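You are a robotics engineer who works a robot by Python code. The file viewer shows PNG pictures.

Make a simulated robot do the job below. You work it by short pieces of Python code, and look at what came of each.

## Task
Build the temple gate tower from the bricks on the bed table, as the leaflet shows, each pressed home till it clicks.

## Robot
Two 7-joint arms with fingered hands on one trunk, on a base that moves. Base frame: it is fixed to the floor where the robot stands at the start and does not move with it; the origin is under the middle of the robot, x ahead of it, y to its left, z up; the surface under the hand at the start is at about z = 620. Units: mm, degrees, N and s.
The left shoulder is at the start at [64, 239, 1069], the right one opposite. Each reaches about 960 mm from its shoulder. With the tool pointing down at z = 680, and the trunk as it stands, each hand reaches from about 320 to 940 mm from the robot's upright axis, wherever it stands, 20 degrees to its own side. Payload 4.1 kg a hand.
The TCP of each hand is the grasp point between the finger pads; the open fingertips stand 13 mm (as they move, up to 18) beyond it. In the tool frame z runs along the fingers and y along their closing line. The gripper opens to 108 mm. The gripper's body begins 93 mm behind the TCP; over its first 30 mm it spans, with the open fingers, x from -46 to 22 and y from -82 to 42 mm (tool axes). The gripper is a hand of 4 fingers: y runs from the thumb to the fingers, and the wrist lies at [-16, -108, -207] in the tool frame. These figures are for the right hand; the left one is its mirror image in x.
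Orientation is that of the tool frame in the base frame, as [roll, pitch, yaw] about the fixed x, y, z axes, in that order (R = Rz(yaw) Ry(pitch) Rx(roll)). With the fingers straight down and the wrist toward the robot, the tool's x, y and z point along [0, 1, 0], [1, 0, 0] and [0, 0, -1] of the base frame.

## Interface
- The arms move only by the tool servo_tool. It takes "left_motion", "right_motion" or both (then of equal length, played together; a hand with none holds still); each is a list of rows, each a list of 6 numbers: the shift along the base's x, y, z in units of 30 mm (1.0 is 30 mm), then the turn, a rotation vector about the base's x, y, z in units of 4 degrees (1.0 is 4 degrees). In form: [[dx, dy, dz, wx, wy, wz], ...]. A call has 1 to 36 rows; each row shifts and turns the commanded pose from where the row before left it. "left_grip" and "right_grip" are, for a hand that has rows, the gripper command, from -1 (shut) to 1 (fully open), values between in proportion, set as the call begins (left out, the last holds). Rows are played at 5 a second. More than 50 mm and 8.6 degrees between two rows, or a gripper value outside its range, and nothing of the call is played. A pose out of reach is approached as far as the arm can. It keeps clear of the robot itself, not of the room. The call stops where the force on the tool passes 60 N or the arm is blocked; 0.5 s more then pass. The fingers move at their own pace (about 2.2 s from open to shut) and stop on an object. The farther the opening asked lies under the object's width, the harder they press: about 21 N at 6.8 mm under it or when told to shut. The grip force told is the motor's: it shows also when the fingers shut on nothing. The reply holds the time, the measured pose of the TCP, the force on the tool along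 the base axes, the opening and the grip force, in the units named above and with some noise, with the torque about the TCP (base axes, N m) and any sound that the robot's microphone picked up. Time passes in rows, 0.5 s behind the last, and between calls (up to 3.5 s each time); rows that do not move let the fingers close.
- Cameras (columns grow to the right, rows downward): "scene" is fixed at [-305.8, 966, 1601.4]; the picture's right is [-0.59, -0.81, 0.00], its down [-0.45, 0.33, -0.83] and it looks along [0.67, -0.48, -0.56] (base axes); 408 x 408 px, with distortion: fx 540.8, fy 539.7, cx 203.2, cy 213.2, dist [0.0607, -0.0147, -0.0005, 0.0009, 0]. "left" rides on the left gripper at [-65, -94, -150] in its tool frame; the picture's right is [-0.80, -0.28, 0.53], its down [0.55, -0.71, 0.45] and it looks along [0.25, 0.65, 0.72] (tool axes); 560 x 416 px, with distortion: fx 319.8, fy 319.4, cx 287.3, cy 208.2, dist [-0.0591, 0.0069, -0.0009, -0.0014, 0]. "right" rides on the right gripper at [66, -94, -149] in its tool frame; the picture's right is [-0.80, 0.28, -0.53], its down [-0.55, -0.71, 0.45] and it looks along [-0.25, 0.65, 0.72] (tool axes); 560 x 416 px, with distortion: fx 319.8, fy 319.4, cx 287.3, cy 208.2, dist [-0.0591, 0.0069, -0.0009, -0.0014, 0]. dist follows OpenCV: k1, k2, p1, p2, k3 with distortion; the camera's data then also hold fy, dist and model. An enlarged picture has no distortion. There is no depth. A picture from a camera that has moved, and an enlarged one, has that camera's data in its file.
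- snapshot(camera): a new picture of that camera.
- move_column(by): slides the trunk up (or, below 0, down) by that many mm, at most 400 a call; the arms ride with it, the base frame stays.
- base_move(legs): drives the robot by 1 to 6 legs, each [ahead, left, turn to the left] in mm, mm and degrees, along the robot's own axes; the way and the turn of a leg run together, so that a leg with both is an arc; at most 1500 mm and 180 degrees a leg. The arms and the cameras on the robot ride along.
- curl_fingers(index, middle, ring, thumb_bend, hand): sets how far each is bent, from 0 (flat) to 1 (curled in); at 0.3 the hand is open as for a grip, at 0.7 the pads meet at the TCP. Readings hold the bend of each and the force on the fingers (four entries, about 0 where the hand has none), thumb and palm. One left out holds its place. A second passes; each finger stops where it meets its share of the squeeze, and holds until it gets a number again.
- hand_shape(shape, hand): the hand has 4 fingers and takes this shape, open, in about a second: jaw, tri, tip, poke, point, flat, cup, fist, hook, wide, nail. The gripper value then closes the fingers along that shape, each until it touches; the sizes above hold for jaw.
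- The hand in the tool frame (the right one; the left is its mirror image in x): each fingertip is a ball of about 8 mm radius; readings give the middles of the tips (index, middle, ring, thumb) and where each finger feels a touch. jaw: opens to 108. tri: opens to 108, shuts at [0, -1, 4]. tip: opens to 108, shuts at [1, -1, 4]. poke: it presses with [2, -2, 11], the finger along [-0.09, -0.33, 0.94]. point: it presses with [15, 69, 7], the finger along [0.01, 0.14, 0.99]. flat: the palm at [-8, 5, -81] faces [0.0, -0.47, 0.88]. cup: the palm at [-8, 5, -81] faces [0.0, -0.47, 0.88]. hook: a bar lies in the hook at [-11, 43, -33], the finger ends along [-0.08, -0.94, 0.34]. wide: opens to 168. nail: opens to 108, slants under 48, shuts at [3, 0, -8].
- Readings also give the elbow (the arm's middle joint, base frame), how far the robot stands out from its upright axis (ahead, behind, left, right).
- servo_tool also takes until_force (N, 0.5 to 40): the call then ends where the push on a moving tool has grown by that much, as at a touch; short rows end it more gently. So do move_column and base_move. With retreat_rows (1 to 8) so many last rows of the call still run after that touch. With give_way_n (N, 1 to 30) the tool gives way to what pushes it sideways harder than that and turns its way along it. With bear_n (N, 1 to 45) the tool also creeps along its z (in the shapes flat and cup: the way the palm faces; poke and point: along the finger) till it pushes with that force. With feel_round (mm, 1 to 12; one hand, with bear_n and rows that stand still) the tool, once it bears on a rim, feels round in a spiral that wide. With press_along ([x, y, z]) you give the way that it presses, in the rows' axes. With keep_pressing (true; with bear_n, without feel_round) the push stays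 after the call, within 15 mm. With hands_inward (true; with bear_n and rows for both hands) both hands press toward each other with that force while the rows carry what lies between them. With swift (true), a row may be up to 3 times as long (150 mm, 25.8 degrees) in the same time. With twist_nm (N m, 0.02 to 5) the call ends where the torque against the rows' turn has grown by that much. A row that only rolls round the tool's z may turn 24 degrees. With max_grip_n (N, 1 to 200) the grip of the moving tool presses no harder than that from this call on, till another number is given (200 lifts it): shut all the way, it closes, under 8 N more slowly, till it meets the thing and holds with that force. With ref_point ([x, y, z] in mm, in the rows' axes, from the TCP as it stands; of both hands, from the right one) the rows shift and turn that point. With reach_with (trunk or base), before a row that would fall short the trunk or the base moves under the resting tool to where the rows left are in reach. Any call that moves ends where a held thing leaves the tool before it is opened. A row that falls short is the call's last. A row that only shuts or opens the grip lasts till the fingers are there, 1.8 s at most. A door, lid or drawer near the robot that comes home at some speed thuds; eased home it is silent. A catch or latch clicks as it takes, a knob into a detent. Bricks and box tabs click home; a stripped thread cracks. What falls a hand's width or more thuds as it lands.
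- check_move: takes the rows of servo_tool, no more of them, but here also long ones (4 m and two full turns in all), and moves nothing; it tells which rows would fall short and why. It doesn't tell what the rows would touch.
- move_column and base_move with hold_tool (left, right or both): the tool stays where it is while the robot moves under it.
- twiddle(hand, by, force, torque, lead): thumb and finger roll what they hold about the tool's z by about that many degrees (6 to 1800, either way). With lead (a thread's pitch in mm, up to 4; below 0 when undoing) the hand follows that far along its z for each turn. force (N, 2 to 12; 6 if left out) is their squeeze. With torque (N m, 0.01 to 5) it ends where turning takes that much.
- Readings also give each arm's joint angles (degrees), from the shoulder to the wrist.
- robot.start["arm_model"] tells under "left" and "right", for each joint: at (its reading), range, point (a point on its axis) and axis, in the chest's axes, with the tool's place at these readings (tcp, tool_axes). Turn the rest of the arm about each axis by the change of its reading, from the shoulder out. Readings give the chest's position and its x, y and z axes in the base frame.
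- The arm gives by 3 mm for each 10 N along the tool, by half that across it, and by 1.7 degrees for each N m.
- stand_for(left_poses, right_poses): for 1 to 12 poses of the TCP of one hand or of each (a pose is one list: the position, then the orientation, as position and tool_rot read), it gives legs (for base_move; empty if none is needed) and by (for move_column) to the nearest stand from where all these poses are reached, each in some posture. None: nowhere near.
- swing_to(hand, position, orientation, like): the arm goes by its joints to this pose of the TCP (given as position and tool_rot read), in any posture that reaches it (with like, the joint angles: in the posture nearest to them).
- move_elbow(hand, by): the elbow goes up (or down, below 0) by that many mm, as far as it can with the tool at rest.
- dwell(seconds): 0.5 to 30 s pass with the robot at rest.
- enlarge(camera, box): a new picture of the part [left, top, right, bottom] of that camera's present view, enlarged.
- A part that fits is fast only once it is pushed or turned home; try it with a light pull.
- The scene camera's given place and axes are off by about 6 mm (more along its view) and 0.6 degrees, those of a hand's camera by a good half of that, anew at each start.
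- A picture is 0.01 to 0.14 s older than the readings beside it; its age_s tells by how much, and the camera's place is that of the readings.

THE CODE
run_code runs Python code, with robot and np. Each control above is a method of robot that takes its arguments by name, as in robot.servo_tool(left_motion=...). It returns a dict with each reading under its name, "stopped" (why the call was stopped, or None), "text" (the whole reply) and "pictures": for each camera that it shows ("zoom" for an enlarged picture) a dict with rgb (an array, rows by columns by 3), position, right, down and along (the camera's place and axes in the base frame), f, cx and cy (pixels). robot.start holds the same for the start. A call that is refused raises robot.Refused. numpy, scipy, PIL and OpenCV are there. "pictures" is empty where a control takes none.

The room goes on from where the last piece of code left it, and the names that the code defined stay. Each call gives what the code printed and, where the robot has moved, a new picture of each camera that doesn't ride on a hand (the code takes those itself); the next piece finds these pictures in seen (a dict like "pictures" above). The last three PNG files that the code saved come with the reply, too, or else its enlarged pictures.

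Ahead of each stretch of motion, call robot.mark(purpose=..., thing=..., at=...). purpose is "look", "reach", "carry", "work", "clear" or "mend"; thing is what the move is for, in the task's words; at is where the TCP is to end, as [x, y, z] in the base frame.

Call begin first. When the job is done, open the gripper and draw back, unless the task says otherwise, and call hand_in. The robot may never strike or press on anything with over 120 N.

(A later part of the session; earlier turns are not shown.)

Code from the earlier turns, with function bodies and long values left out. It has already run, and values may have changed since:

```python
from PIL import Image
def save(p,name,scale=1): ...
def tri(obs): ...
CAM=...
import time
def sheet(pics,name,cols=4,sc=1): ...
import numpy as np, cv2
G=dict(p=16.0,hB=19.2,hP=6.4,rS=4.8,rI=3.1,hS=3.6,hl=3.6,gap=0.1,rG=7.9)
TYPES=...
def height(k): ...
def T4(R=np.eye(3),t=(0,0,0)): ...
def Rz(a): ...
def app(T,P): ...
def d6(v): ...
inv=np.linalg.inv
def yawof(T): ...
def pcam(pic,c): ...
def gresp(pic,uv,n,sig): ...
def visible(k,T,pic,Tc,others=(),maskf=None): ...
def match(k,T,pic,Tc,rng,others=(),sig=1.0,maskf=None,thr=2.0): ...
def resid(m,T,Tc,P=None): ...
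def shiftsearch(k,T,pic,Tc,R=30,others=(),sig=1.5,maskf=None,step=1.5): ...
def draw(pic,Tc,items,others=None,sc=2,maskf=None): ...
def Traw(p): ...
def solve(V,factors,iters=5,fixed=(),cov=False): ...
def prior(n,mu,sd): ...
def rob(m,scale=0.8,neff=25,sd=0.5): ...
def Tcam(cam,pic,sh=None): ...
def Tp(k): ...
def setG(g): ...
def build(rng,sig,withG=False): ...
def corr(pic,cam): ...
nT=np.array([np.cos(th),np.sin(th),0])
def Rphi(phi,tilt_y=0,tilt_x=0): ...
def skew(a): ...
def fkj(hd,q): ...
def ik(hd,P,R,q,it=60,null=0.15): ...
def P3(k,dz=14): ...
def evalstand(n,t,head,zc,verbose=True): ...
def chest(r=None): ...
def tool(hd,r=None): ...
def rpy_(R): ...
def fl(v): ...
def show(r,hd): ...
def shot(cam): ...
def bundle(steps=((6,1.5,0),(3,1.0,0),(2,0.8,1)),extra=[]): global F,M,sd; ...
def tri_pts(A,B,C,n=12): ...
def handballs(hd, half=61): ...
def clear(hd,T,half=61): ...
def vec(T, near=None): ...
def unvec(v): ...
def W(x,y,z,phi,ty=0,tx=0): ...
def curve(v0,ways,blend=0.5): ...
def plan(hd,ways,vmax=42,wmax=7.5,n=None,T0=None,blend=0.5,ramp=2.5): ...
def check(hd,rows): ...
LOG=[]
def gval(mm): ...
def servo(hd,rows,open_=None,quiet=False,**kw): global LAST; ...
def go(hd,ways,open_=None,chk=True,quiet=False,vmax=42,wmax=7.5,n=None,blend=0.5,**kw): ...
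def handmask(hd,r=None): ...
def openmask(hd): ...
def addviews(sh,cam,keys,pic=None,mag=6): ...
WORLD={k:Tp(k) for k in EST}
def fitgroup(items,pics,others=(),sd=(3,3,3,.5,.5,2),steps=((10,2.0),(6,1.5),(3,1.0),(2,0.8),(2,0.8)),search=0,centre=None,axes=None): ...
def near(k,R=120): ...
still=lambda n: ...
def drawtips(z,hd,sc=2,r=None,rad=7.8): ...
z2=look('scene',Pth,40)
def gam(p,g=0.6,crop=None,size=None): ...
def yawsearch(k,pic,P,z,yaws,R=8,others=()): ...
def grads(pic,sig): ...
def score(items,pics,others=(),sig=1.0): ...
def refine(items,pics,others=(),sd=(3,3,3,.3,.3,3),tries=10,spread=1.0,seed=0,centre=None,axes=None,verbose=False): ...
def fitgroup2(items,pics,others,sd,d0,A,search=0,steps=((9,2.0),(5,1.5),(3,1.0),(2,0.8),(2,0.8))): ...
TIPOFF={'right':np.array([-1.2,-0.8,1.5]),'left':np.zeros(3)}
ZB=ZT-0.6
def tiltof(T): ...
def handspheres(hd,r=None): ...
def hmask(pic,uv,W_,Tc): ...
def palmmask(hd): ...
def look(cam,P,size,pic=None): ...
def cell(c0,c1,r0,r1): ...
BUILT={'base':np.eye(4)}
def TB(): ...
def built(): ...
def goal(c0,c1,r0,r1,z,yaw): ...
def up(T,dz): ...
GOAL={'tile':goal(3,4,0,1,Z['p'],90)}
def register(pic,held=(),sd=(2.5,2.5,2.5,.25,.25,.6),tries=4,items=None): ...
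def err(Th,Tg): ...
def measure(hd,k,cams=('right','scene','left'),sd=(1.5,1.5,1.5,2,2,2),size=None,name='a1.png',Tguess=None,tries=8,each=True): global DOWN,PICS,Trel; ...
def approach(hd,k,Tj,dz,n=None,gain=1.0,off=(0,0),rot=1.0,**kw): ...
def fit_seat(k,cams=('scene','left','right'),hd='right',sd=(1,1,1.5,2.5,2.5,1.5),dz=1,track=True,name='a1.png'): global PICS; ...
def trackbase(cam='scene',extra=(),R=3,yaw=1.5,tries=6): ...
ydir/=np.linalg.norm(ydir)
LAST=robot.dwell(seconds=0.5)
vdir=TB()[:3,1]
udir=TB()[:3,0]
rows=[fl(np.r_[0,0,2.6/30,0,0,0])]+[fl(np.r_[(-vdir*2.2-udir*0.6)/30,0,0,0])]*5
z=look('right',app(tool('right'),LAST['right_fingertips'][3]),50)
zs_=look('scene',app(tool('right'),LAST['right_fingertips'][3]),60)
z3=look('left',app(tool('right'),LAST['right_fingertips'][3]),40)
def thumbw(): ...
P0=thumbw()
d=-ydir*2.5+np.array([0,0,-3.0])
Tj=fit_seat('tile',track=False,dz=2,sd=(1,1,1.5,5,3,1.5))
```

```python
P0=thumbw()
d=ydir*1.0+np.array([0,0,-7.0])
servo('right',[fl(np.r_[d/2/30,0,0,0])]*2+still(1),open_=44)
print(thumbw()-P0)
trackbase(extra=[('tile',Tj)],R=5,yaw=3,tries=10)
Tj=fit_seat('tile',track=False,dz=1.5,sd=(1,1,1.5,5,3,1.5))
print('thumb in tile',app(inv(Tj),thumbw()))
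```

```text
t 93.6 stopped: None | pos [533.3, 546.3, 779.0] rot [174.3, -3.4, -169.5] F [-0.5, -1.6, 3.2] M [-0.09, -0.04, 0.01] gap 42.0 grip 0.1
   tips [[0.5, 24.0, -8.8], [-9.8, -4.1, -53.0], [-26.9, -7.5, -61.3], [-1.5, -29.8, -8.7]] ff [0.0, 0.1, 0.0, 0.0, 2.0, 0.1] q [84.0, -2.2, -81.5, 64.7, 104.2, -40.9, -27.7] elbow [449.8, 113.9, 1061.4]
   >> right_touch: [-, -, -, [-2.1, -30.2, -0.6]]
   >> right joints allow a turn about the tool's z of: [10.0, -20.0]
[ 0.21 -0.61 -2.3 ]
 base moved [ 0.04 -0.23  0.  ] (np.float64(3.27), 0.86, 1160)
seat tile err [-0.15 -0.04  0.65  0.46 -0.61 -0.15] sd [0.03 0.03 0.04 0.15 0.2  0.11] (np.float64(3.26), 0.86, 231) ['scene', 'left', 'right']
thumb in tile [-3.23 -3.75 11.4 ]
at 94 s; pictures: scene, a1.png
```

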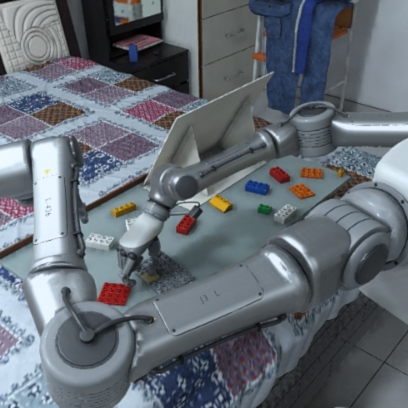

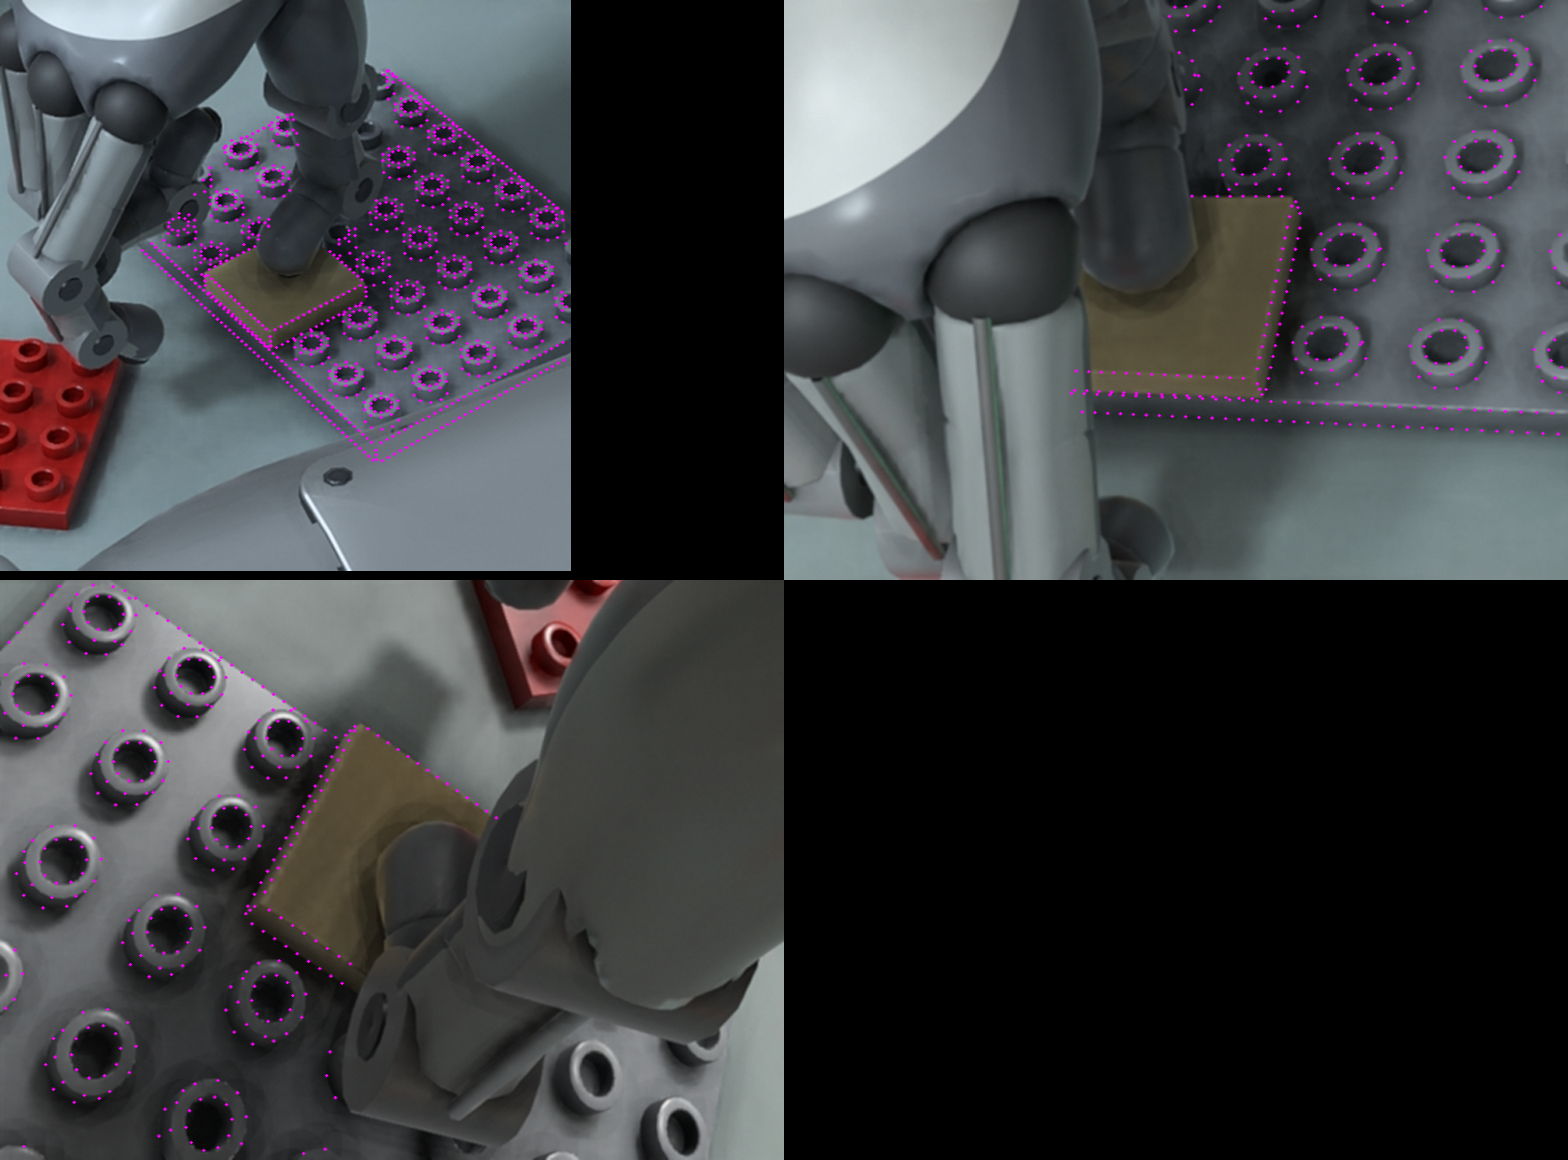

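```python
def spheres_at(hd,T,r=None):
    S,n=handspheres(hd,r);P=app(T@inv(tool(hd,r)),S[:,:3]);c=app(T,[CAM[hd][0]])
    return np.vstack([np.c_[P,S[:,3]],np.c_[c,[28]]])
def gap2(A,B): return (np.linalg.norm(A[:,None,:3]-B[None,:,:3],axis=2)-A[:,None,3]-B[None,:,3]).min()
SR=spheres_at('right',tool('right'));SR2=spheres_at('right',T4(t=-vdir*22)@tool('right'))
def loose(): return [(k,T) for k,T in WORLD.items() if k not in BUILT and k!=HELD]
def piecegap(S,items):
    best=(1e9,None)
    for k,T in items:
        P=app(inv(T),S[:,:3]);t,nx,ny=TYPES[k];hh=height(k)+(0 if t=='tile' else G['hS'])
        d=np.linalg.norm(np.maximum(np.abs(P-[0,0,hh/2])-[nx*8,ny*8,hh/2],0),axis=1)-S[:,3]
        if d.min()<best[0]: best=(round(d.min(),1),k)
    return best
HELD='tile'
c_,R_=chest();ql=np.array(LAST['left_joint angles']);mid=np.array(LAST['left_fingertips'][1])
for phi in (-35,-25,-15,-5):
    for tx_ in (-8,0,8):
        R=Rphi(phi,0,tx_);P=app(TB(),[-54,0,10.6+7.5])-R@mid
        q,e,mg,pts=ik('left',R_.T@(P-c_),R_.T@R,ql);S=spheres_at('left',T4(R,P));thb=R@LAST['left_fingertips'][3]+P
        rows,_=plan('left',[W(P[0]-25,P[1]+15,P[2]+70,phi,0,tx_),W(*P,phi,0,tx_)])
        print(phi,tx_,P,'ik',round(e),round(mg),'hands',round(gap2(S,SR)),round(gap2(S,SR2)),piecegap(S,loose()),'thumb n,z',round(thb@nT),round(thb[2]),check('left',rows)[:110].split('\n')[0])
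```

```text
-35 -8 [428.43 511.81 778.47] ik 0 2 hands 29 30 (np.float64(43.6), 'goldA') thumb n,z 497 768 every row is in reach
-35 0 [428.26 511.93 787.14] ik 5 0 hands 25 25 (np.float64(44.5), 'goldA') thumb n,z 496 785 every row is in reach
-35 8 [429.09 511.35 795.76] ik 9 0 hands 16 15 (np.float64(44.9), 'goldA') thumb n,z 497 802 every row is in reach
-25 -8 [424.57 501.58 778.47] ik 4 0 hands 31 32 (np.float64(57.0), 'goldA') thumb n,z 483 768 left hand would fall short: row 10, 11 (row 10: joint 1, 2 at its end (1 is at the shoulder); short by 3.0 mm 
-25 0 [424.39 501.66 787.14] ik 28 0 hands 27 28 (np.float64(57.9), 'goldA') thumb n,z 482 785 left hand would fall short: row 7 (row 7: joint 1, 4 at its end (1 is at the shoulder); short by 24.0 mm and 2
-25 8 [425.3  501.24 795.76] ik 31 0 hands 16 17 (np.float64(58.1), 'goldA') thumb n,z 483 802 left hand would fall short: row 6, 7 (row 6: joint 1, 4 at its end (1 is at the shoulder); short by 5.0 mm and
-15 -8 [422.55 490.83 778.47] ik 30 0 hands 34 34 (np.float64(56.9), 'goldA') thumb n,z 472 768 left hand would fall short: row 10, 11 (row 10: joint 1, 2 at its end (1 is at the shoulder); short by 17.0 mm
-15 0 [422.36 490.88 787.14] ik 49 0 hands 25 31 (np.float64(57.2), 'goldA') thumb n,z 471 785 left hand would fall short: row 6, 7, 8 (row 6: joint 1, 4 at its end (1 is at the shoulder); short by 6.0 mm 
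-15 8 [423.33 490.62 795.76] ik 48 0 hands 14 19 (np.float64(57.5), 'goldA') thumb n,z 472 802 left hand would fall short: row 7, 8 (row 7: joint 1, 4 at its end (1 is at the shoulder); short by 36.0 mm an
-5 -8 [422.43 479.9  778.47] ik 47 0 hands 32 37 (np.float64(54.8), 'goldA') thumb n,z 464 768 left hand would fall short: row 6, 7, 11 (row 6: joint 1, 4 at its end (1 is at the shoulder); short by 11.0 m
-5 0 [422.23 479.92 787.14] ik 61 0 hands 21 33 (np.float64(55.0), 'goldA') thumb n,z 463 785 left hand would fall short: row 6, 7, 8 (row 6: joint 1, 4 at its end (1 is at the shoulder); short by 20.0 mm
-5 8 [423.23 479.83 795.76] ik 60 0 hands 11 20 (np.float64(55.2), 'goldA') thumb n,z 464 802 left hand would fall short: row 6, 7, 8 (row 6: joint 1, 4 at its end (1 is at the shoulder); short by 11.0 mm
at 94 s; pictures: scene
```

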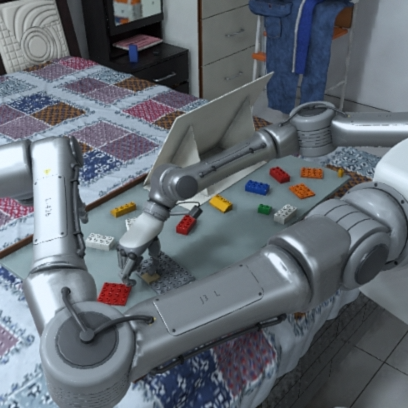

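```python
idx=np.array(LAST['left_fingertips'][0]);out=[]
for phi in (-40,-50,-60,-70):
  for ty_ in (-15,-8,0,8,15):
    for tx_ in (-4,4):
      for v_ in (-8,8):
        R=Rphi(phi,ty_,tx_);P=app(TB(),[-54,v_,10.6+7.5])-R@idx
        tips=np.array(LAST['left_fingertips'])@R.T+P
        if tips[:3,2].min()<tips[0,2]-1.0: continue
        q,e,mg,pts=ik('left',R_.T@(P-c_),R_.T@R,ql,40);S=spheres_at('left',T4(R,P))
        g=min(gap2(S,SR),gap2(S,SR2));pg=piecegap(S,loose());thz=tips[3,2]-8-ZB if tips[3]@nT>505 else 99
        out.append((min(mg-e*3,g*0.6,pg[0]*0.8,thz*1.5),phi,ty_,tx_,v_,round(mg),round(g),pg,round(thz),P))
out.sort(key=lambda a:-a[0])
for o in out[:8]: print(o)
```

```text
(np.float64(7.033490699361202), -70, 15, -4, -8, 9, 12, (np.float64(19.7), 'goldA'), 7, array([471.96, 536.77, 786.13]))
(np.float64(6.898650253834436), -70, 15, -4, 8, 10, 11, (np.float64(17.1), 'greenL'), 7, array([471.02, 552.74, 786.13]))
(np.float64(6.560002578691366), -70, 15, 4, 8, 7, 11, (np.float64(25.5), 'greenL'), 24, array([471.31, 551.94, 794.62]))
(np.float64(6.319444055495619), -60, 8, -4, -8, 7, 11, (np.float64(12.3), 'goldA'), 5, array([462.37, 533.8 , 785.13]))
(np.float64(6.176902131949301), -70, 15, 4, -8, 6, 11, (np.float64(20.4), 'goldA'), 24, array([472.26, 535.96, 794.62]))
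(np.float64(5.470563757331293), -60, 15, -4, 8, 5, 13, (np.float64(25.7), 'greenL'), 7, array([460.79, 549.49, 786.13]))
(np.float64(4.606958933448618), -50, 8, -4, 8, 5, 10, (np.float64(23.0), 'goldA'), 5, array([451.86, 544.89, 785.13]))
(np.float64(4.378003624517301), -60, 15, -4, -8, 4, 14, (np.float64(12.1), 'goldA'), 7, array([461.73, 533.51, 786.13]))
at 94 s; pictures: none, as the robot has not moved
```

```python
out=[];t0=time.time();tipsL=np.array(LAST['left_fingertips'])
for u_,v_ in ((-54,-8),(-54,24),(-54,38),(54,-24),(54,8),(54,38)):
  for phi in range(-150,-29,12):
    for ty_ in (-30,-20,-10,0,10,20,30):
      for tx_ in (-5,5,15):
        R=Rphi(phi,ty_,tx_);tw=tipsL@R.T;j=tw[:3,2].argmin();P=app(TB(),[u_,v_,10.6+7.5])-tw[j];tips=tw+P
        S=spheres_at('left',T4(R,P));g=min(gap2(S,SR),gap2(S,SR2))
        if g<14: continue
        pg=piecegap(S,loose());thz=tips[3,2]-8-ZB if tips[3]@nT>505 else 99
        if pg[0]<10 or thz<6: continue
        q,e,mg,pts=ik('left',R_.T@(P-c_),R_.T@R,ql,25)
        out.append((round(min(mg-e*3,g*0.7,pg[0],thz*1.5)-0.03*abs(ty_),1),u_,v_,phi,ty_,tx_,j,round(mg),round(g),pg,round(thz),P))
out.sort(key=lambda a:-a[0])
for o in out[:12]: print(o)
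print(time.time()-t0)
```

```text
(np.float64(11.9), -54, 38, -102, 30, 5, np.int64(0), 18, 18, (np.float64(19.4), 'rplate'), 30, array([501.08, 579.91, 797.49]))
(np.float64(11.6), -54, 38, -90, 30, -5, np.int64(0), 17, 18, (np.float64(14.6), 'greenL'), 9, array([488.76, 583.86, 786.89]))
(np.float64(10.9), -54, 38, -90, 30, 5, np.int64(0), 12, 19, (np.float64(26.6), 'greenL'), 30, array([488.76, 582.47, 797.49]))
(np.float64(9.6), -54, 24, -90, 30, 5, np.int64(0), 10, 18, (np.float64(23.1), 'rplate'), 30, array([489.58, 568.5 , 797.49]))
(np.float64(9.6), -54, 24, -42, -20, -5, np.int64(2), 12, 15, (np.float64(46.8), 'goldA'), 99, array([419.55, 531.25, 788.58]))
(np.float64(9.4), -54, 38, -102, 30, 15, np.int64(0), 12, 15, (np.float64(36.0), 'goldA'), 51, array([500.41, 576.77, 807.68]))
(np.float64(9.4), -54, 38, -42, -20, -5, np.int64(2), 13, 14, (np.float64(36.9), 'goldA'), 99, array([418.72, 545.23, 788.58]))
(np.float64(9.2), -54, 38, -30, -30, -5, np.int64(2), 13, 14, (np.float64(36.9), 'goldA'), 99, array([416.14, 533.43, 792.93]))
(np.float64(8.2), -54, -8, -42, -20, -5, np.int64(2), 9, 17, (np.float64(40.8), 'goldA'), 99, array([421.43, 499.31, 788.58]))
(np.float64(7.3), -54, -8, -30, -30, -5, np.int64(2), 8, 15, (np.float64(48.9), 'goldA'), 99, array([418.84, 487.51, 792.93]))
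(np.float64(6.8), -54, 38, -42, -10, -5, np.int64(2), 7, 24, (np.float64(36.9), 'goldA'), 99, array([418.15, 543.98, 783.93]))
(np.float64(6.2), -54, 38, -30, -20, -5, np.int64(2), 7, 22, (np.float64(36.9), 'goldA'), 99, array([415.42, 531.42, 788.58]))
1.933837652206421
at 94 s; pictures: none, as the robot has not moved
```

```python
phi=-40;R=Rphi(phi,0,-8);P=app(TB(),[-45,8,10.6+7.6])-R@mid;print(P,tipsL@R.T+P)
ways=[W(440,640,930,-50,0,-4),W(P[0]-4,P[1]+4,P[2]+45,phi,0,-8),W(P[0],P[1],P[2]+6,phi,0,-8)]
rows,Ts=plan('left',ways,vmax=32);print(check('left',rows)[:200])
gs=[(round(gap2(spheres_at('left',T),SR)),piecegap(spheres_at('left',T),loose())[0]) for T in Ts];print(gs)
thb=R@tipsL[3]+P;print('thumb n',thb@nT,thb[2])
assert 'every row' in check('left',rows) and min(g[0] for g in gs)>14 and min(g[1] for g in gs)>10
robot.mark(purpose='mend',thing='base plate',at=fl(P))
servo('left',rows)
zs_=look('left',app(TB(),[-48,0,10]),110);z2=look('right',app(TB(),[-48,0,10]),120)
sheet([gam(draw(zs_,zs_['Tc'],built(),sc=1.4,maskf=hmask)),gam(z2,size=(784,580))],'a1.png',2)
```

```text
[439.52 525.15 778.57] [[480.14 479.06 783.17]
 [493.49 493.18 784.34]
 [504.53 506.9  786.92]
 [397.47 569.44 767.72]]
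every row is in reach
left fingertips at the last pose, as now bent (base frame): [[481.0, 480.0, 789.0], [494.0, 494.0, 789.0], [505.0, 508.0, 793.0], [398.0, 570.0, 774.0]]
[(91, np.float64(185.8)), (86, np.float64(183.8)), (74, np.float64(178.0)), (58, np.float64(159.1)), (44, np.float64(138.1)), (28, np.float64(117.5)), (11, np.float64(97.8)), (1, np.float64(79.0)), (3, np.float64(68.3)), (2, np.float64(47.6)), (10, np.float64(32.1)), (17, np.float64(29.4)), (19, np.float64(28.8))]
thumb n 515.3810425344773 767.7194527538102
Traceback (most recent call last):
  File "code64", line 7, in <module>
    assert 'every row' in check('left',rows) and min(g[0] for g in gs)>14 and min(g[1] for g in gs)>10
           ^^^^^^^^^^^^^^^^^^^^^^^^^^^^^^^^^^^^^^^^^^^^^^^^^^^^^^^^^^^^^^^^^^^^^^^^^^^^^^^^^^^^^^^^^^^
AssertionError
at 94 s; pictures: scene
```

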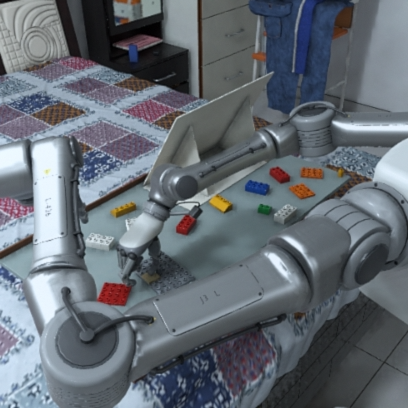

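```python
phi=-40;R=Rphi(phi,-2,-2);P=app(TB(),[-46,8,10.6+7.6])-R@mid;print(P,tipsL@R.T+P)
ways=[W(420,665,900,-55,0,-2),W(P[0]-20,P[1]+22,P[2]+26,-44,-2,-2),W(P[0],P[1],P[2]+6,phi,-2,-2)]
rows,Ts=plan('left',ways,vmax=30);t_=check('left',rows);print(t_[:200])
gs=[(round(gap2(spheres_at('left',T),SR)),float(piecegap(spheres_at('left',T),loose()+built())[0])) for T in Ts];print(gs)
assert 'every row' in t_ and min(g[0] for g in gs)>13 and min(g[1] for g in gs)>3
robot.mark(purpose='mend',thing='base plate',at=fl(P))
servo('left',rows)
zs_=look('left',app(TB(),[-48,0,10]),110);z2=look('right',app(TB(),[-48,0,10]),120)
sheet([gam(draw(zs_,zs_['Tc'],built(),sc=1.4,maskf=hmask)),gam(z2,size=(784,580))],'a1.png',2)
```

```text
[438.38 525.36 785.43] [[479.02 479.07 783.97]
 [492.5  493.12 784.34]
 [503.81 506.71 786.32]
 [395.67 570.09 780.74]]
every row is in reach
left fingertips at the last pose, as now bent (base frame): [[480.0, 480.0, 790.0], [493.0, 494.0, 789.0], [505.0, 508.0, 792.0], [397.0, 571.0, 787.0]]
[(91, 185.8), (87, 183.0), (76, 174.7), (62, 157.6), (55, 135.9), (46, 117.7), (33, 96.8), (22, 74.7), (15, 56.7), (14, 44.2), (19, 35.8), (20, 18.3), (15, 8.3), (13, 5.1)]
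Traceback (most recent call last):
  File "code65", line 6, in <module>
    assert 'every row' in t_ and min(g[0] for g in gs)>13 and min(g[1] for g in gs)>3
           ^^^^^^^^^^^^^^^^^^^^^^^^^^^^^^^^^^^^^^^^^^^^^^^^^^^^^^^^^^^^^^^^^^^^^^^^^^
AssertionError
at 94 s; pictures: scene
```

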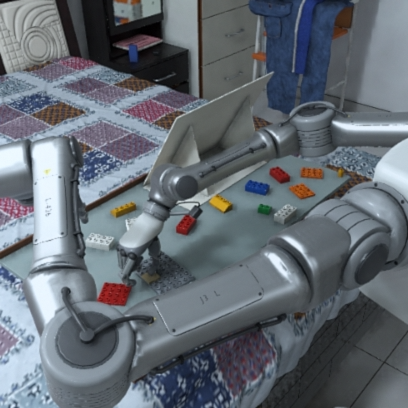

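```python
phi=-40;R=Rphi(phi,-2,-3);P=app(TB(),[-47,7,10.6+7.6])-R@mid
ways=[W(416,665,900,-55,0,-2),W(P[0]-24,P[1]+20,P[2]+26,-44,-2,-3),W(P[0],P[1],P[2]+6,phi,-2,-3)]
rows,Ts=plan('left',ways,vmax=30);t_=check('left',rows);print(t_[:200])
gs=[(round(gap2(spheres_at('left',T),SR)),float(piecegap(spheres_at('left',T),loose()+built())[0])) for T in Ts];print(gs)
assert 'every row' in t_ and min(g[0] for g in gs)>12 and min(g[1] for g in gs)>3
robot.mark(purpose='mend',thing='base plate',at=fl(P))
servo('left',rows)
zs_=look('left',app(TB(),[-48,0,10]),110);z2=look('right',app(TB(),[-48,0,10]),120)
sheet([gam(draw(zs_,zs_['Tc'],built(),sc=1.4,maskf=hmask)),gam(z2,size=(784,580))],'a1.png',2)
```

```text
every row is in reach
left fingertips at the last pose, as now bent (base frame): [[479.0, 479.0, 789.0], [492.0, 493.0, 789.0], [504.0, 507.0, 792.0], [396.0, 570.0, 785.0]]
[(91, 185.8), (87, 183.0), (76, 174.8), (63, 157.2), (56, 135.6), (48, 117.7), (36, 96.5), (25, 74.7), (19, 56.8), (19, 43.3), (25, 36.3), (24, 18.2), (17, 8.3), (15, 5.1)]
t 96.7 stopped: None | pos [437.2, 523.8, 790.8] rot [176.9, 2.0, 49.9] F [-0.4, 0.3, 0.2] M [0.01, 0.0, -0.02] gap 107.9 grip 0.2
   tips [[-9.2, 60.8, 3.9], [10.2, 62.1, 2.9], [27.8, 62.1, 0.3], [6.9, -61.6, 2.3]] ff [0.1, 0.0, 0.0, 0.0, 0.0, 0.0] q [-9.2, 61.2, -5.9, 142.2, 58.2, -63.0, 6.1] elbow [62.4, 781.1, 932.3]
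   >> right_touch: [-, -, -, [-1.9, -31.0, -0.8]]
   >> left joints allow a turn about the tool's z of: [140.0, -10.0]
at 97 s; pictures: scene, a1.png
```

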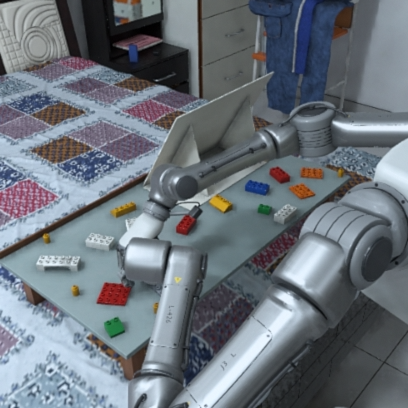

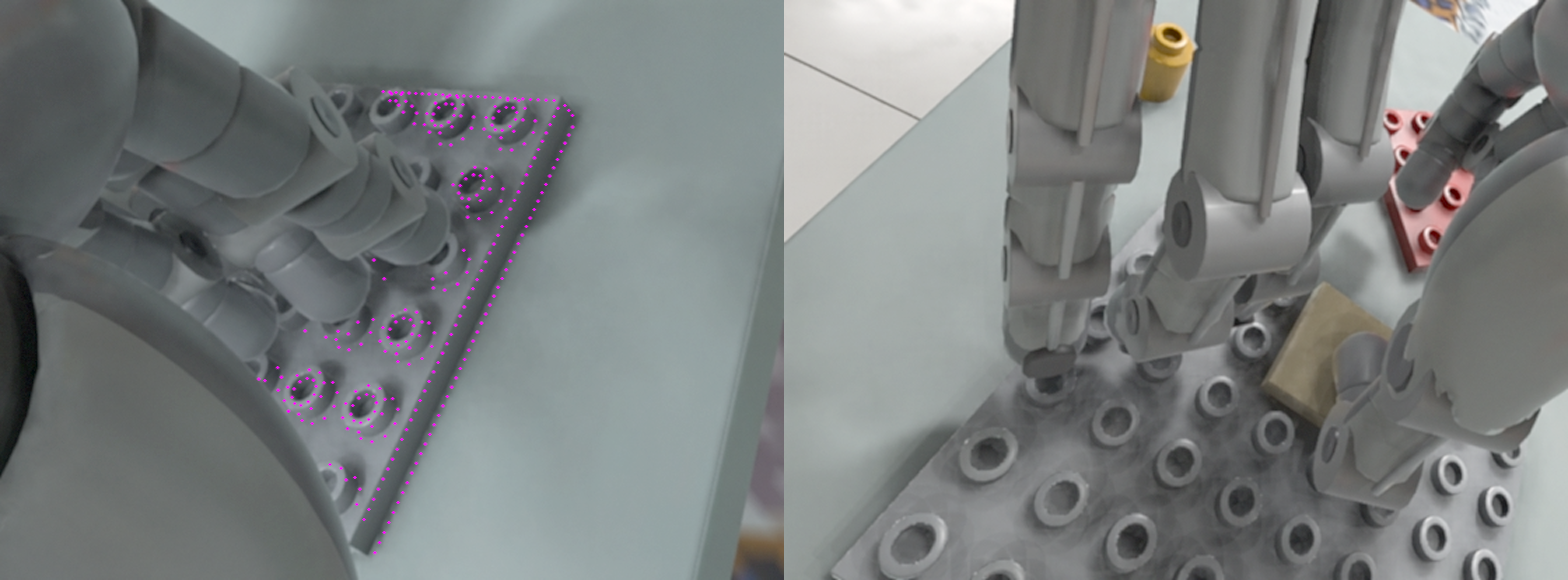

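```python
servo('left',still(10),bear_n=15,press_along=[0,0,-1],keep_pressing=True)
p=trackbase('left',extra=[('tile',Tj)],R=3,yaw=2) if False else None
vdir=TB()[:3,1];udir=TB()[:3,0]
robot.mark(purpose='mend',thing='tan tile',at=fl(np.array(LAST['right_position'])-vdir*12))
servo('right',[fl(np.r_[(-vdir*2.0-udir*0.4+[0,0,0.1])/30,0,0,0])]*6,until_force=12)
show(LAST,'left')
Tj=fit_seat('tile',cams=('right',),track=False,dz=0.7,sd=(.5,.5,1,3,3,1))
print('plate seen by right',PICS[0]['D'][:3,:3]@TB()[:3,3]+PICS[0]['D'][:3,3]-TB()[:3,3],yawof(PICS[0]['D']))
print('thumb in tile',app(inv(PICS[0]['D']@Tj),thumbw()))
z=look('right',thumbw(),55);save(gam(z)if False else z,'a2.png',2)
```

```text
t 99.0 stopped: None | pos [438.2, 523.9, 782.6] rot [174.9, 1.5, 49.9] F [-5.0, 2.5, 16.1] M [-0.49, -0.89, -0.01] gap 105.7 grip 0.0
   tips [[-9.2, 60.8, 3.9], [10.3, 61.4, 5.2], [27.8, 62.1, 0.3], [6.9, -61.6, 2.3]] ff [0.0, 16.1, 0.1, 0.0, 0.0, 0.0] q [-10.6, 59.7, -6.3, 141.3, 56.5, -60.4, 4.1] elbow [55.8, 777.1, 920.3]
   >> left_mean force: [-2.81, 1.7, 11.6]
   >> left_still pressing with: 15
   >> left_touch: [-, [13.6, 63.0, 13.6], -, -]
   >> right_mean force: [0.69, -0.45, 3.24]
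   >> right_touch: [-, -, -, [-1.8, -26.9, -0.8]]
   >> left joints allow a turn about the tool's z of: [130.0, -20.0]
t 100.7 stopped: None | pos [530.3, 532.9, 779.6] rot [174.0, -3.4, -169.6] F [-0.7, -0.6, 2.5] M [-0.04, 0.0, 0.01] gap 44.7 grip 0.0
   tips [[0.9, 30.5, -7.9], [-10.3, -3.7, -51.9], [-26.9, -6.6, -59.4], [-1.5, -29.8, -8.7]] ff [0.1, 0.0, 0.0, 0.0, 0.2, 0.0] q [83.6, 0.1, -82.3, 68.3, 103.3, -39.9, -26.1] elbow [455.0, 98.0, 1061.9]
   >> left_still pressing with: 15
   >> left_touch: [-, [13.5, 65.6, 11.3], -, -]
   >> right joints allow a turn about the tool's z of: [10.0, -30.0]
t 100.7 stopped: None | pos [438.9, 524.2, 780.6] rot [175.0, 1.5, 49.9] F [-2.1, 1.1, 13.8] M [-0.46, -0.81, 0.05] gap 105.6 grip 0.1
   tips [[-9.2, 60.8, 3.9], [9.8, 62.7, 3.7], [27.8, 62.1, 0.3], [6.9, -61.6, 2.3]] ff [0.0, 14.6, 0.0, 0.0, 0.0, 0.0] q [-10.7, 59.7, -6.4, 141.3, 56.5, -60.4, 4.1] elbow [55.8, 777.1, 920.3]
   >> left_still pressing with: 15
   >> left_touch: [-, [13.5, 65.6, 11.3], -, -]
   >> right joints allow a turn about the tool's z of: [10.0, -30.0]
seat tile err [-0.81  0.08  0.23 -0.27 -2.01 -0.73] sd [0.31 0.36 0.52 0.51 1.23 0.69] (np.float64(3.56), 0.89, 19) ['right']
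plate seen by right [ 0.2  -0.71 -0.18] 0.10922760742974606
thumb in tile [-16.02  -0.94  12.33]
at 101 s; pictures: scene, a1.png, a2.png
```

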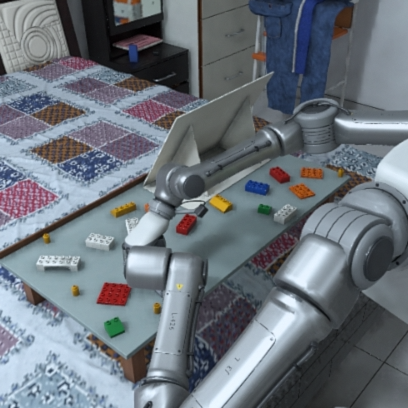

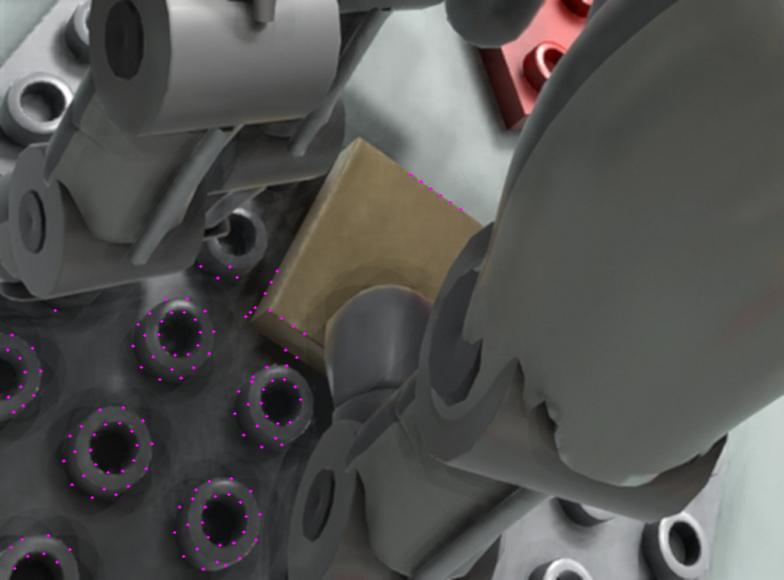

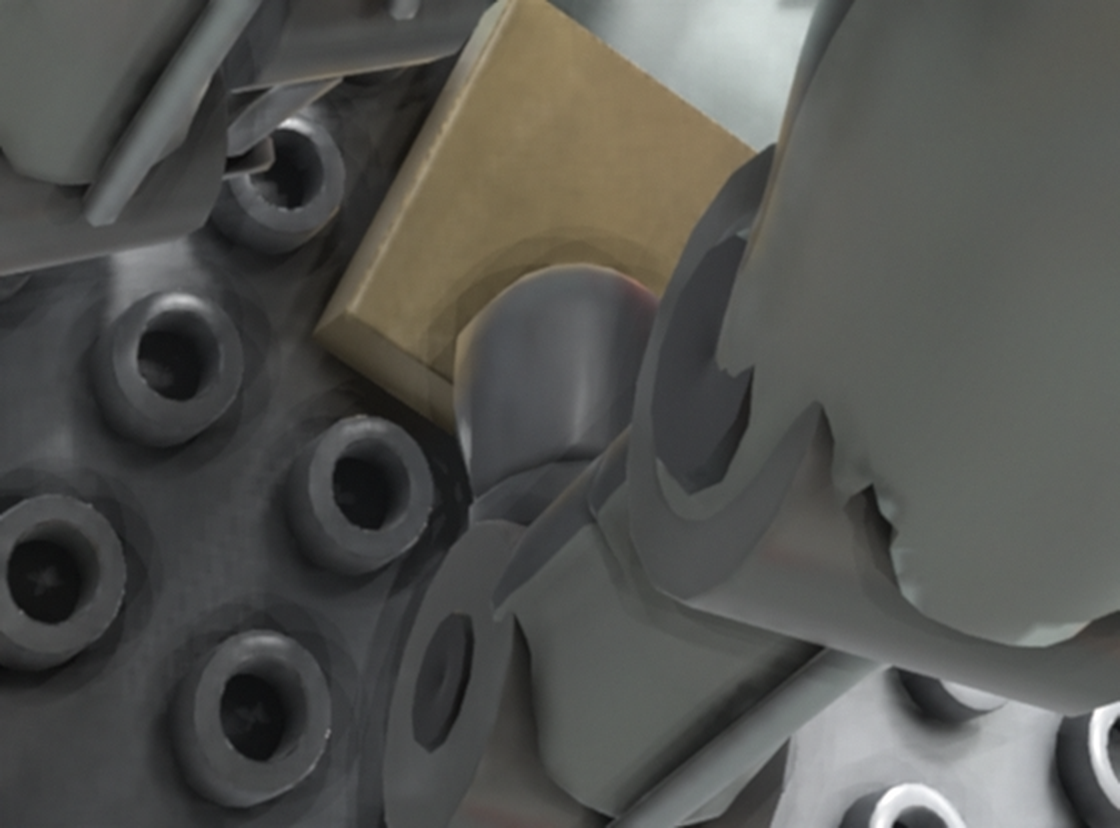

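```python
servo('right',[fl(np.r_[(-vdir*2.2+[0,0,0.15])/30,0,0,0])]*4,until_force=12)
Tj=fit_seat('tile',cams=('right',),track=False,dz=0.5,sd=(.2,.2,1,2,2,.3))
print('thumb in tile',app(inv(PICS[0]['D']@Tj),thumbw()))
z=look('right',thumbw()+[0,8,-6],60);Image.fromarray(gam(z,size=(1120,828))).save('a1.png')
```

```text
t 101.9 stopped: None | pos [531.1, 525.6, 779.8] rot [173.8, -3.5, -169.6] F [0.6, 0.2, -0.2] M [-0.01, 0.02, -0.01] gap 44.7 grip 0.1
   tips [[0.9, 30.5, -7.9], [-10.3, -3.7, -51.9], [-26.9, -6.6, -59.4], [-1.5, -29.8, -8.7]] ff [0.0, 0.0, 0.1, 0.0, 0.1, 0.0] q [83.4, 1.6, -82.6, 70.4, 102.8, -39.4, -25.3] elbow [458.6, 92.6, 1063.1]
   >> left_still pressing with: 15
   >> left_touch: [-, [13.9, 66.3, 11.7], -, -]
   >> right joints allow a turn about the tool's z of: [10.0, -30.0]
seat tile err [-0.03  0.    0.4   0.05 -0.1   0.03] sd [0.1  0.18 0.25 0.31 0.56 0.24] (np.float64(3.36), 1.0, 27) ['right']
thumb in tile [-22.17   0.09  11.19]
at 102 s; pictures: scene, a1.png
```

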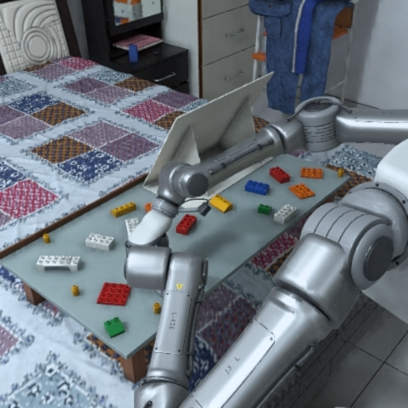

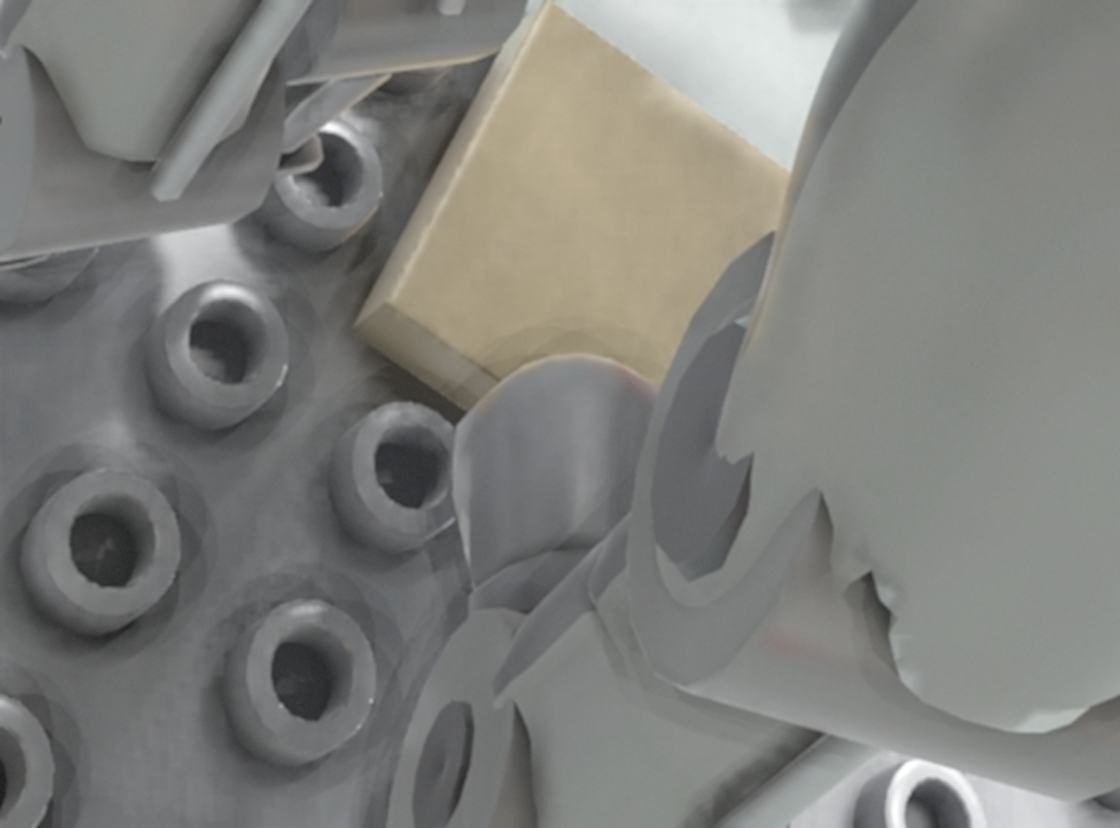

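```python
robot.mark(purpose='clear',thing='base plate',at=[514,698,985])
ways=[W(430,530,815,-41,0,-2),W(420,665,905,-55,0,-2),W(514,698,985,-45)]
rows,Ts=plan('left',ways,vmax=36);SR=spheres_at('right',tool('right'));print([round(gap2(spheres_at('left',T),SR)) for T in Ts]);assert 'every row' in check('left',rows)
servo('left',rows)
trackbase(extra=[('tile',Tj)])
Tj=fit_seat('tile',track=False,dz=0.4)
Pc=app(TB()@GOAL['tile'],[0,0,6.4])
R=Rphi(96,0,-6);thumb90=np.array([-6,-52.5,2]);P=Pc+[0,0,8]-R@thumb90+R@TIPOFF['right']*[1,1,0]
robot.mark(purpose='work',thing='tan tile',at=fl(P))
v=vec(tool('right'));v[2]+=26
go('right',[v,W(P[0],P[1],P[2]+14,96,0,-6)],vmax=14,open_=90)
print('thumb rel tile centre',thumbw()-Pc)
z=look('right',Pc+[0,0,8],70);zs_=look('scene',Pc,60);sheet([drawtips(z,'right',1.5),gam(zs_,crop=100,size=(621,621))],'a1.png',2)
```

```text
[12, 12, 11, 3, 3, 13, 32, 50, 66, 75, 89, 101, 105]
t 105.2 stopped: None | pos [512.6, 698.2, 977.8] rot [-177.9, 0.4, 45.1] F [0.5, -0.1, 0.4] M [-0.01, 0.0, 0.01] gap 105.5 grip 0.0
   tips [[-9.2, 60.8, 3.9], [8.3, 62.2, 3.9], [27.8, 62.1, 0.3], [6.9, -61.6, 2.3]] ff [0.0, 0.0, 0.1, 0.1, 0.1, 0.0] q [2.7, 88.3, 12.7, 114.0, 106.6, -71.7, -20.0] elbow [113.3, 828.0, 1118.9]
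   >> left joints allow a turn about the tool's z of: [160.0, -180.0]
 base moved [ 0.13 -0.09  0.03] (np.float64(2.79), 0.73, 1048)
seat tile err [-0.03 -0.1   0.46  1.08 -0.7   0.23] sd [0.03 0.03 0.04 0.17 0.17 0.09] (np.float64(3.61), 0.9, 220) ['scene', 'left', 'right']
t 107.3 stopped: None | pos [528.0, 570.0, 808.9] rot [174.2, 0.3, -174.1] F [0.2, 0.1, 0.4] M [-0.01, -0.01, -0.01] gap 90.7 grip 0.0
   tips [[-0.2, 52.7, 4.7], [-10.3, -3.7, -51.9], [-26.9, -6.6, -59.4], [-6.2, -52.9, 3.5]] ff [0.1, 0.0, 0.0, 0.1, 0.1, 0.0] q [89.5, -2.0, -86.4, 70.2, 96.2, -33.7, -11.6] elbow [453.0, 123.4, 1094.7]
   >> right joints allow a turn about the tool's z of: [0.0, -30.0]
thumb rel tile centre [ 2.47 -1.06 21.16]
at 107 s; pictures: scene, a1.png
```

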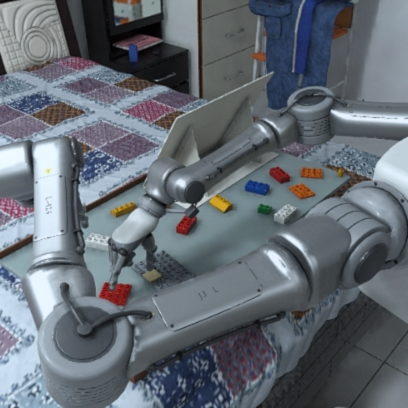

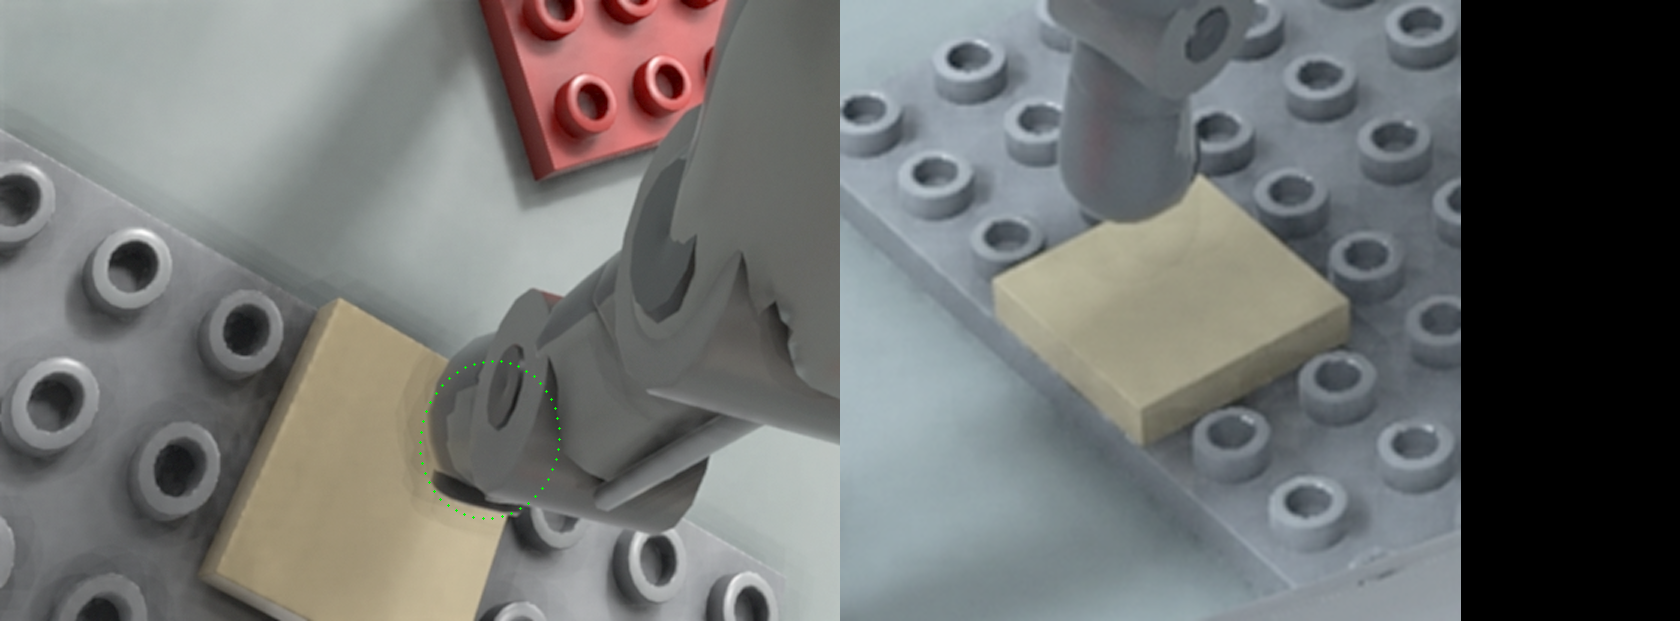

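```python
def aspic(z):
    q=dict(z);T=z['Tc'];q.update(position=T[:3,3],right=T[:3,0],down=T[:3,1],along=T[:3,2]);return q
z['work']='right';print(register(z,[('tile',Tj)]))
X,e=tri([(aspic(z),np.array([503,420])/1.5),(aspic(zs_),np.array([287,160])/3.105+104)]);print(X-Pc,e)
d=Pc+[0,0,8.5]+vdir*1.5-X;print(d)
rows=[fl(np.r_[d*f_/30,0,0,0]) for f_ in (0.3,0.3,0.2,0.12,0.08)]
servo('right',rows,until_force=5)
servo('right',still(8),bear_n=10,press_along=[0,0,-1])
Tj=fit_seat('tile',dz=0.2)
z=look('right',Pc+[0,0,4],60);zs_=look('scene',Pc,60);sheet([gam(z,size=(840,621)),gam(zs_,crop=80,size=(621,621))],'a1.png',2)
```

```text
(array([ 0.89, -2.09,  0.5 ,  0.04, -0.13,  0.21]), (np.float64(1.92), 0.35, 159))
[-0.03  1.16 25.53] [array([-3.1,  0.5]), array([-1.1, -0.8])]
[ -0.06   0.34 -17.03]
t 109.1 stopped: stopped in row 5 (right hand): the force on the tool changed by as much as was asked; the commanded pose now lies on the row's line, as far along as the tool got | pos [527.2, 570.4, 793.9] rot [174.4, 0.1, -174.0] F [-0.4, 0.1, 1.2] M [-0.06, -0.05, 0.0] gap 91.5 grip 0.1
   tips [[-0.2, 52.7, 4.7], [-10.3, -3.7, -51.9], [-26.9, -6.6, -59.4], [-5.9, -52.7, 3.2]] ff [0.0, 0.0, 0.0, 0.0, 1.4, 0.0] q [88.0, -2.9, -86.8, 68.8, 95.6, -33.5, -12.6] elbow [448.6, 125.2, 1083.0]
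   >> right_touch: [-, -, -, [-2.7, -59.2, 11.0]]
   >> right joints allow a turn about the tool's z of: [0.0, -30.0]
   >> stopped in row 5 (right hand): the force on the tool changed by as much as was asked; the commanded pose now lies on the row's line, as far along as the tool got
t 111.0 stopped: None | pos [528.3, 568.4, 790.4] rot [175.2, 0.3, -174.1] F [0.2, 0.9, 9.1] M [-0.6, -0.13, 0.02] gap 91.4 grip 0.1
   tips [[-0.2, 52.7, 4.7], [-10.3, -3.7, -51.9], [-26.9, -6.6, -59.4], [-5.9, -52.7, 3.2]] ff [0.1, 0.1, 0.0, 0.1, 10.1, 0.1] q [87.9, -3.5, -86.9, 67.9, 95.6, -34.2, -12.9] elbow [445.4, 129.0, 1084.5]
   >> left_mean force: [0.26, -0.07, 0.02]
   >> right_mean force: [-0.15, 0.53, 7.38]
   >> right_touch: [-, -, -, [-2.7, -60.5, 8.3]]
   >> right joints allow a turn about the tool's z of: [0.0, -30.0]
   >> heard: click
 base moved [ 1.71 -4.29  0.13] (np.float64(3.13), 0.81, 1233)
seat tile err [-0.   -0.06  0.36  0.08 -0.95  0.01] sd [0.03 0.03 0.05 0.19 0.21 0.11] (np.float64(3.36), 0.91, 212) ['scene', 'left', 'right']
at 111 s; pictures: scene, a1.png
```

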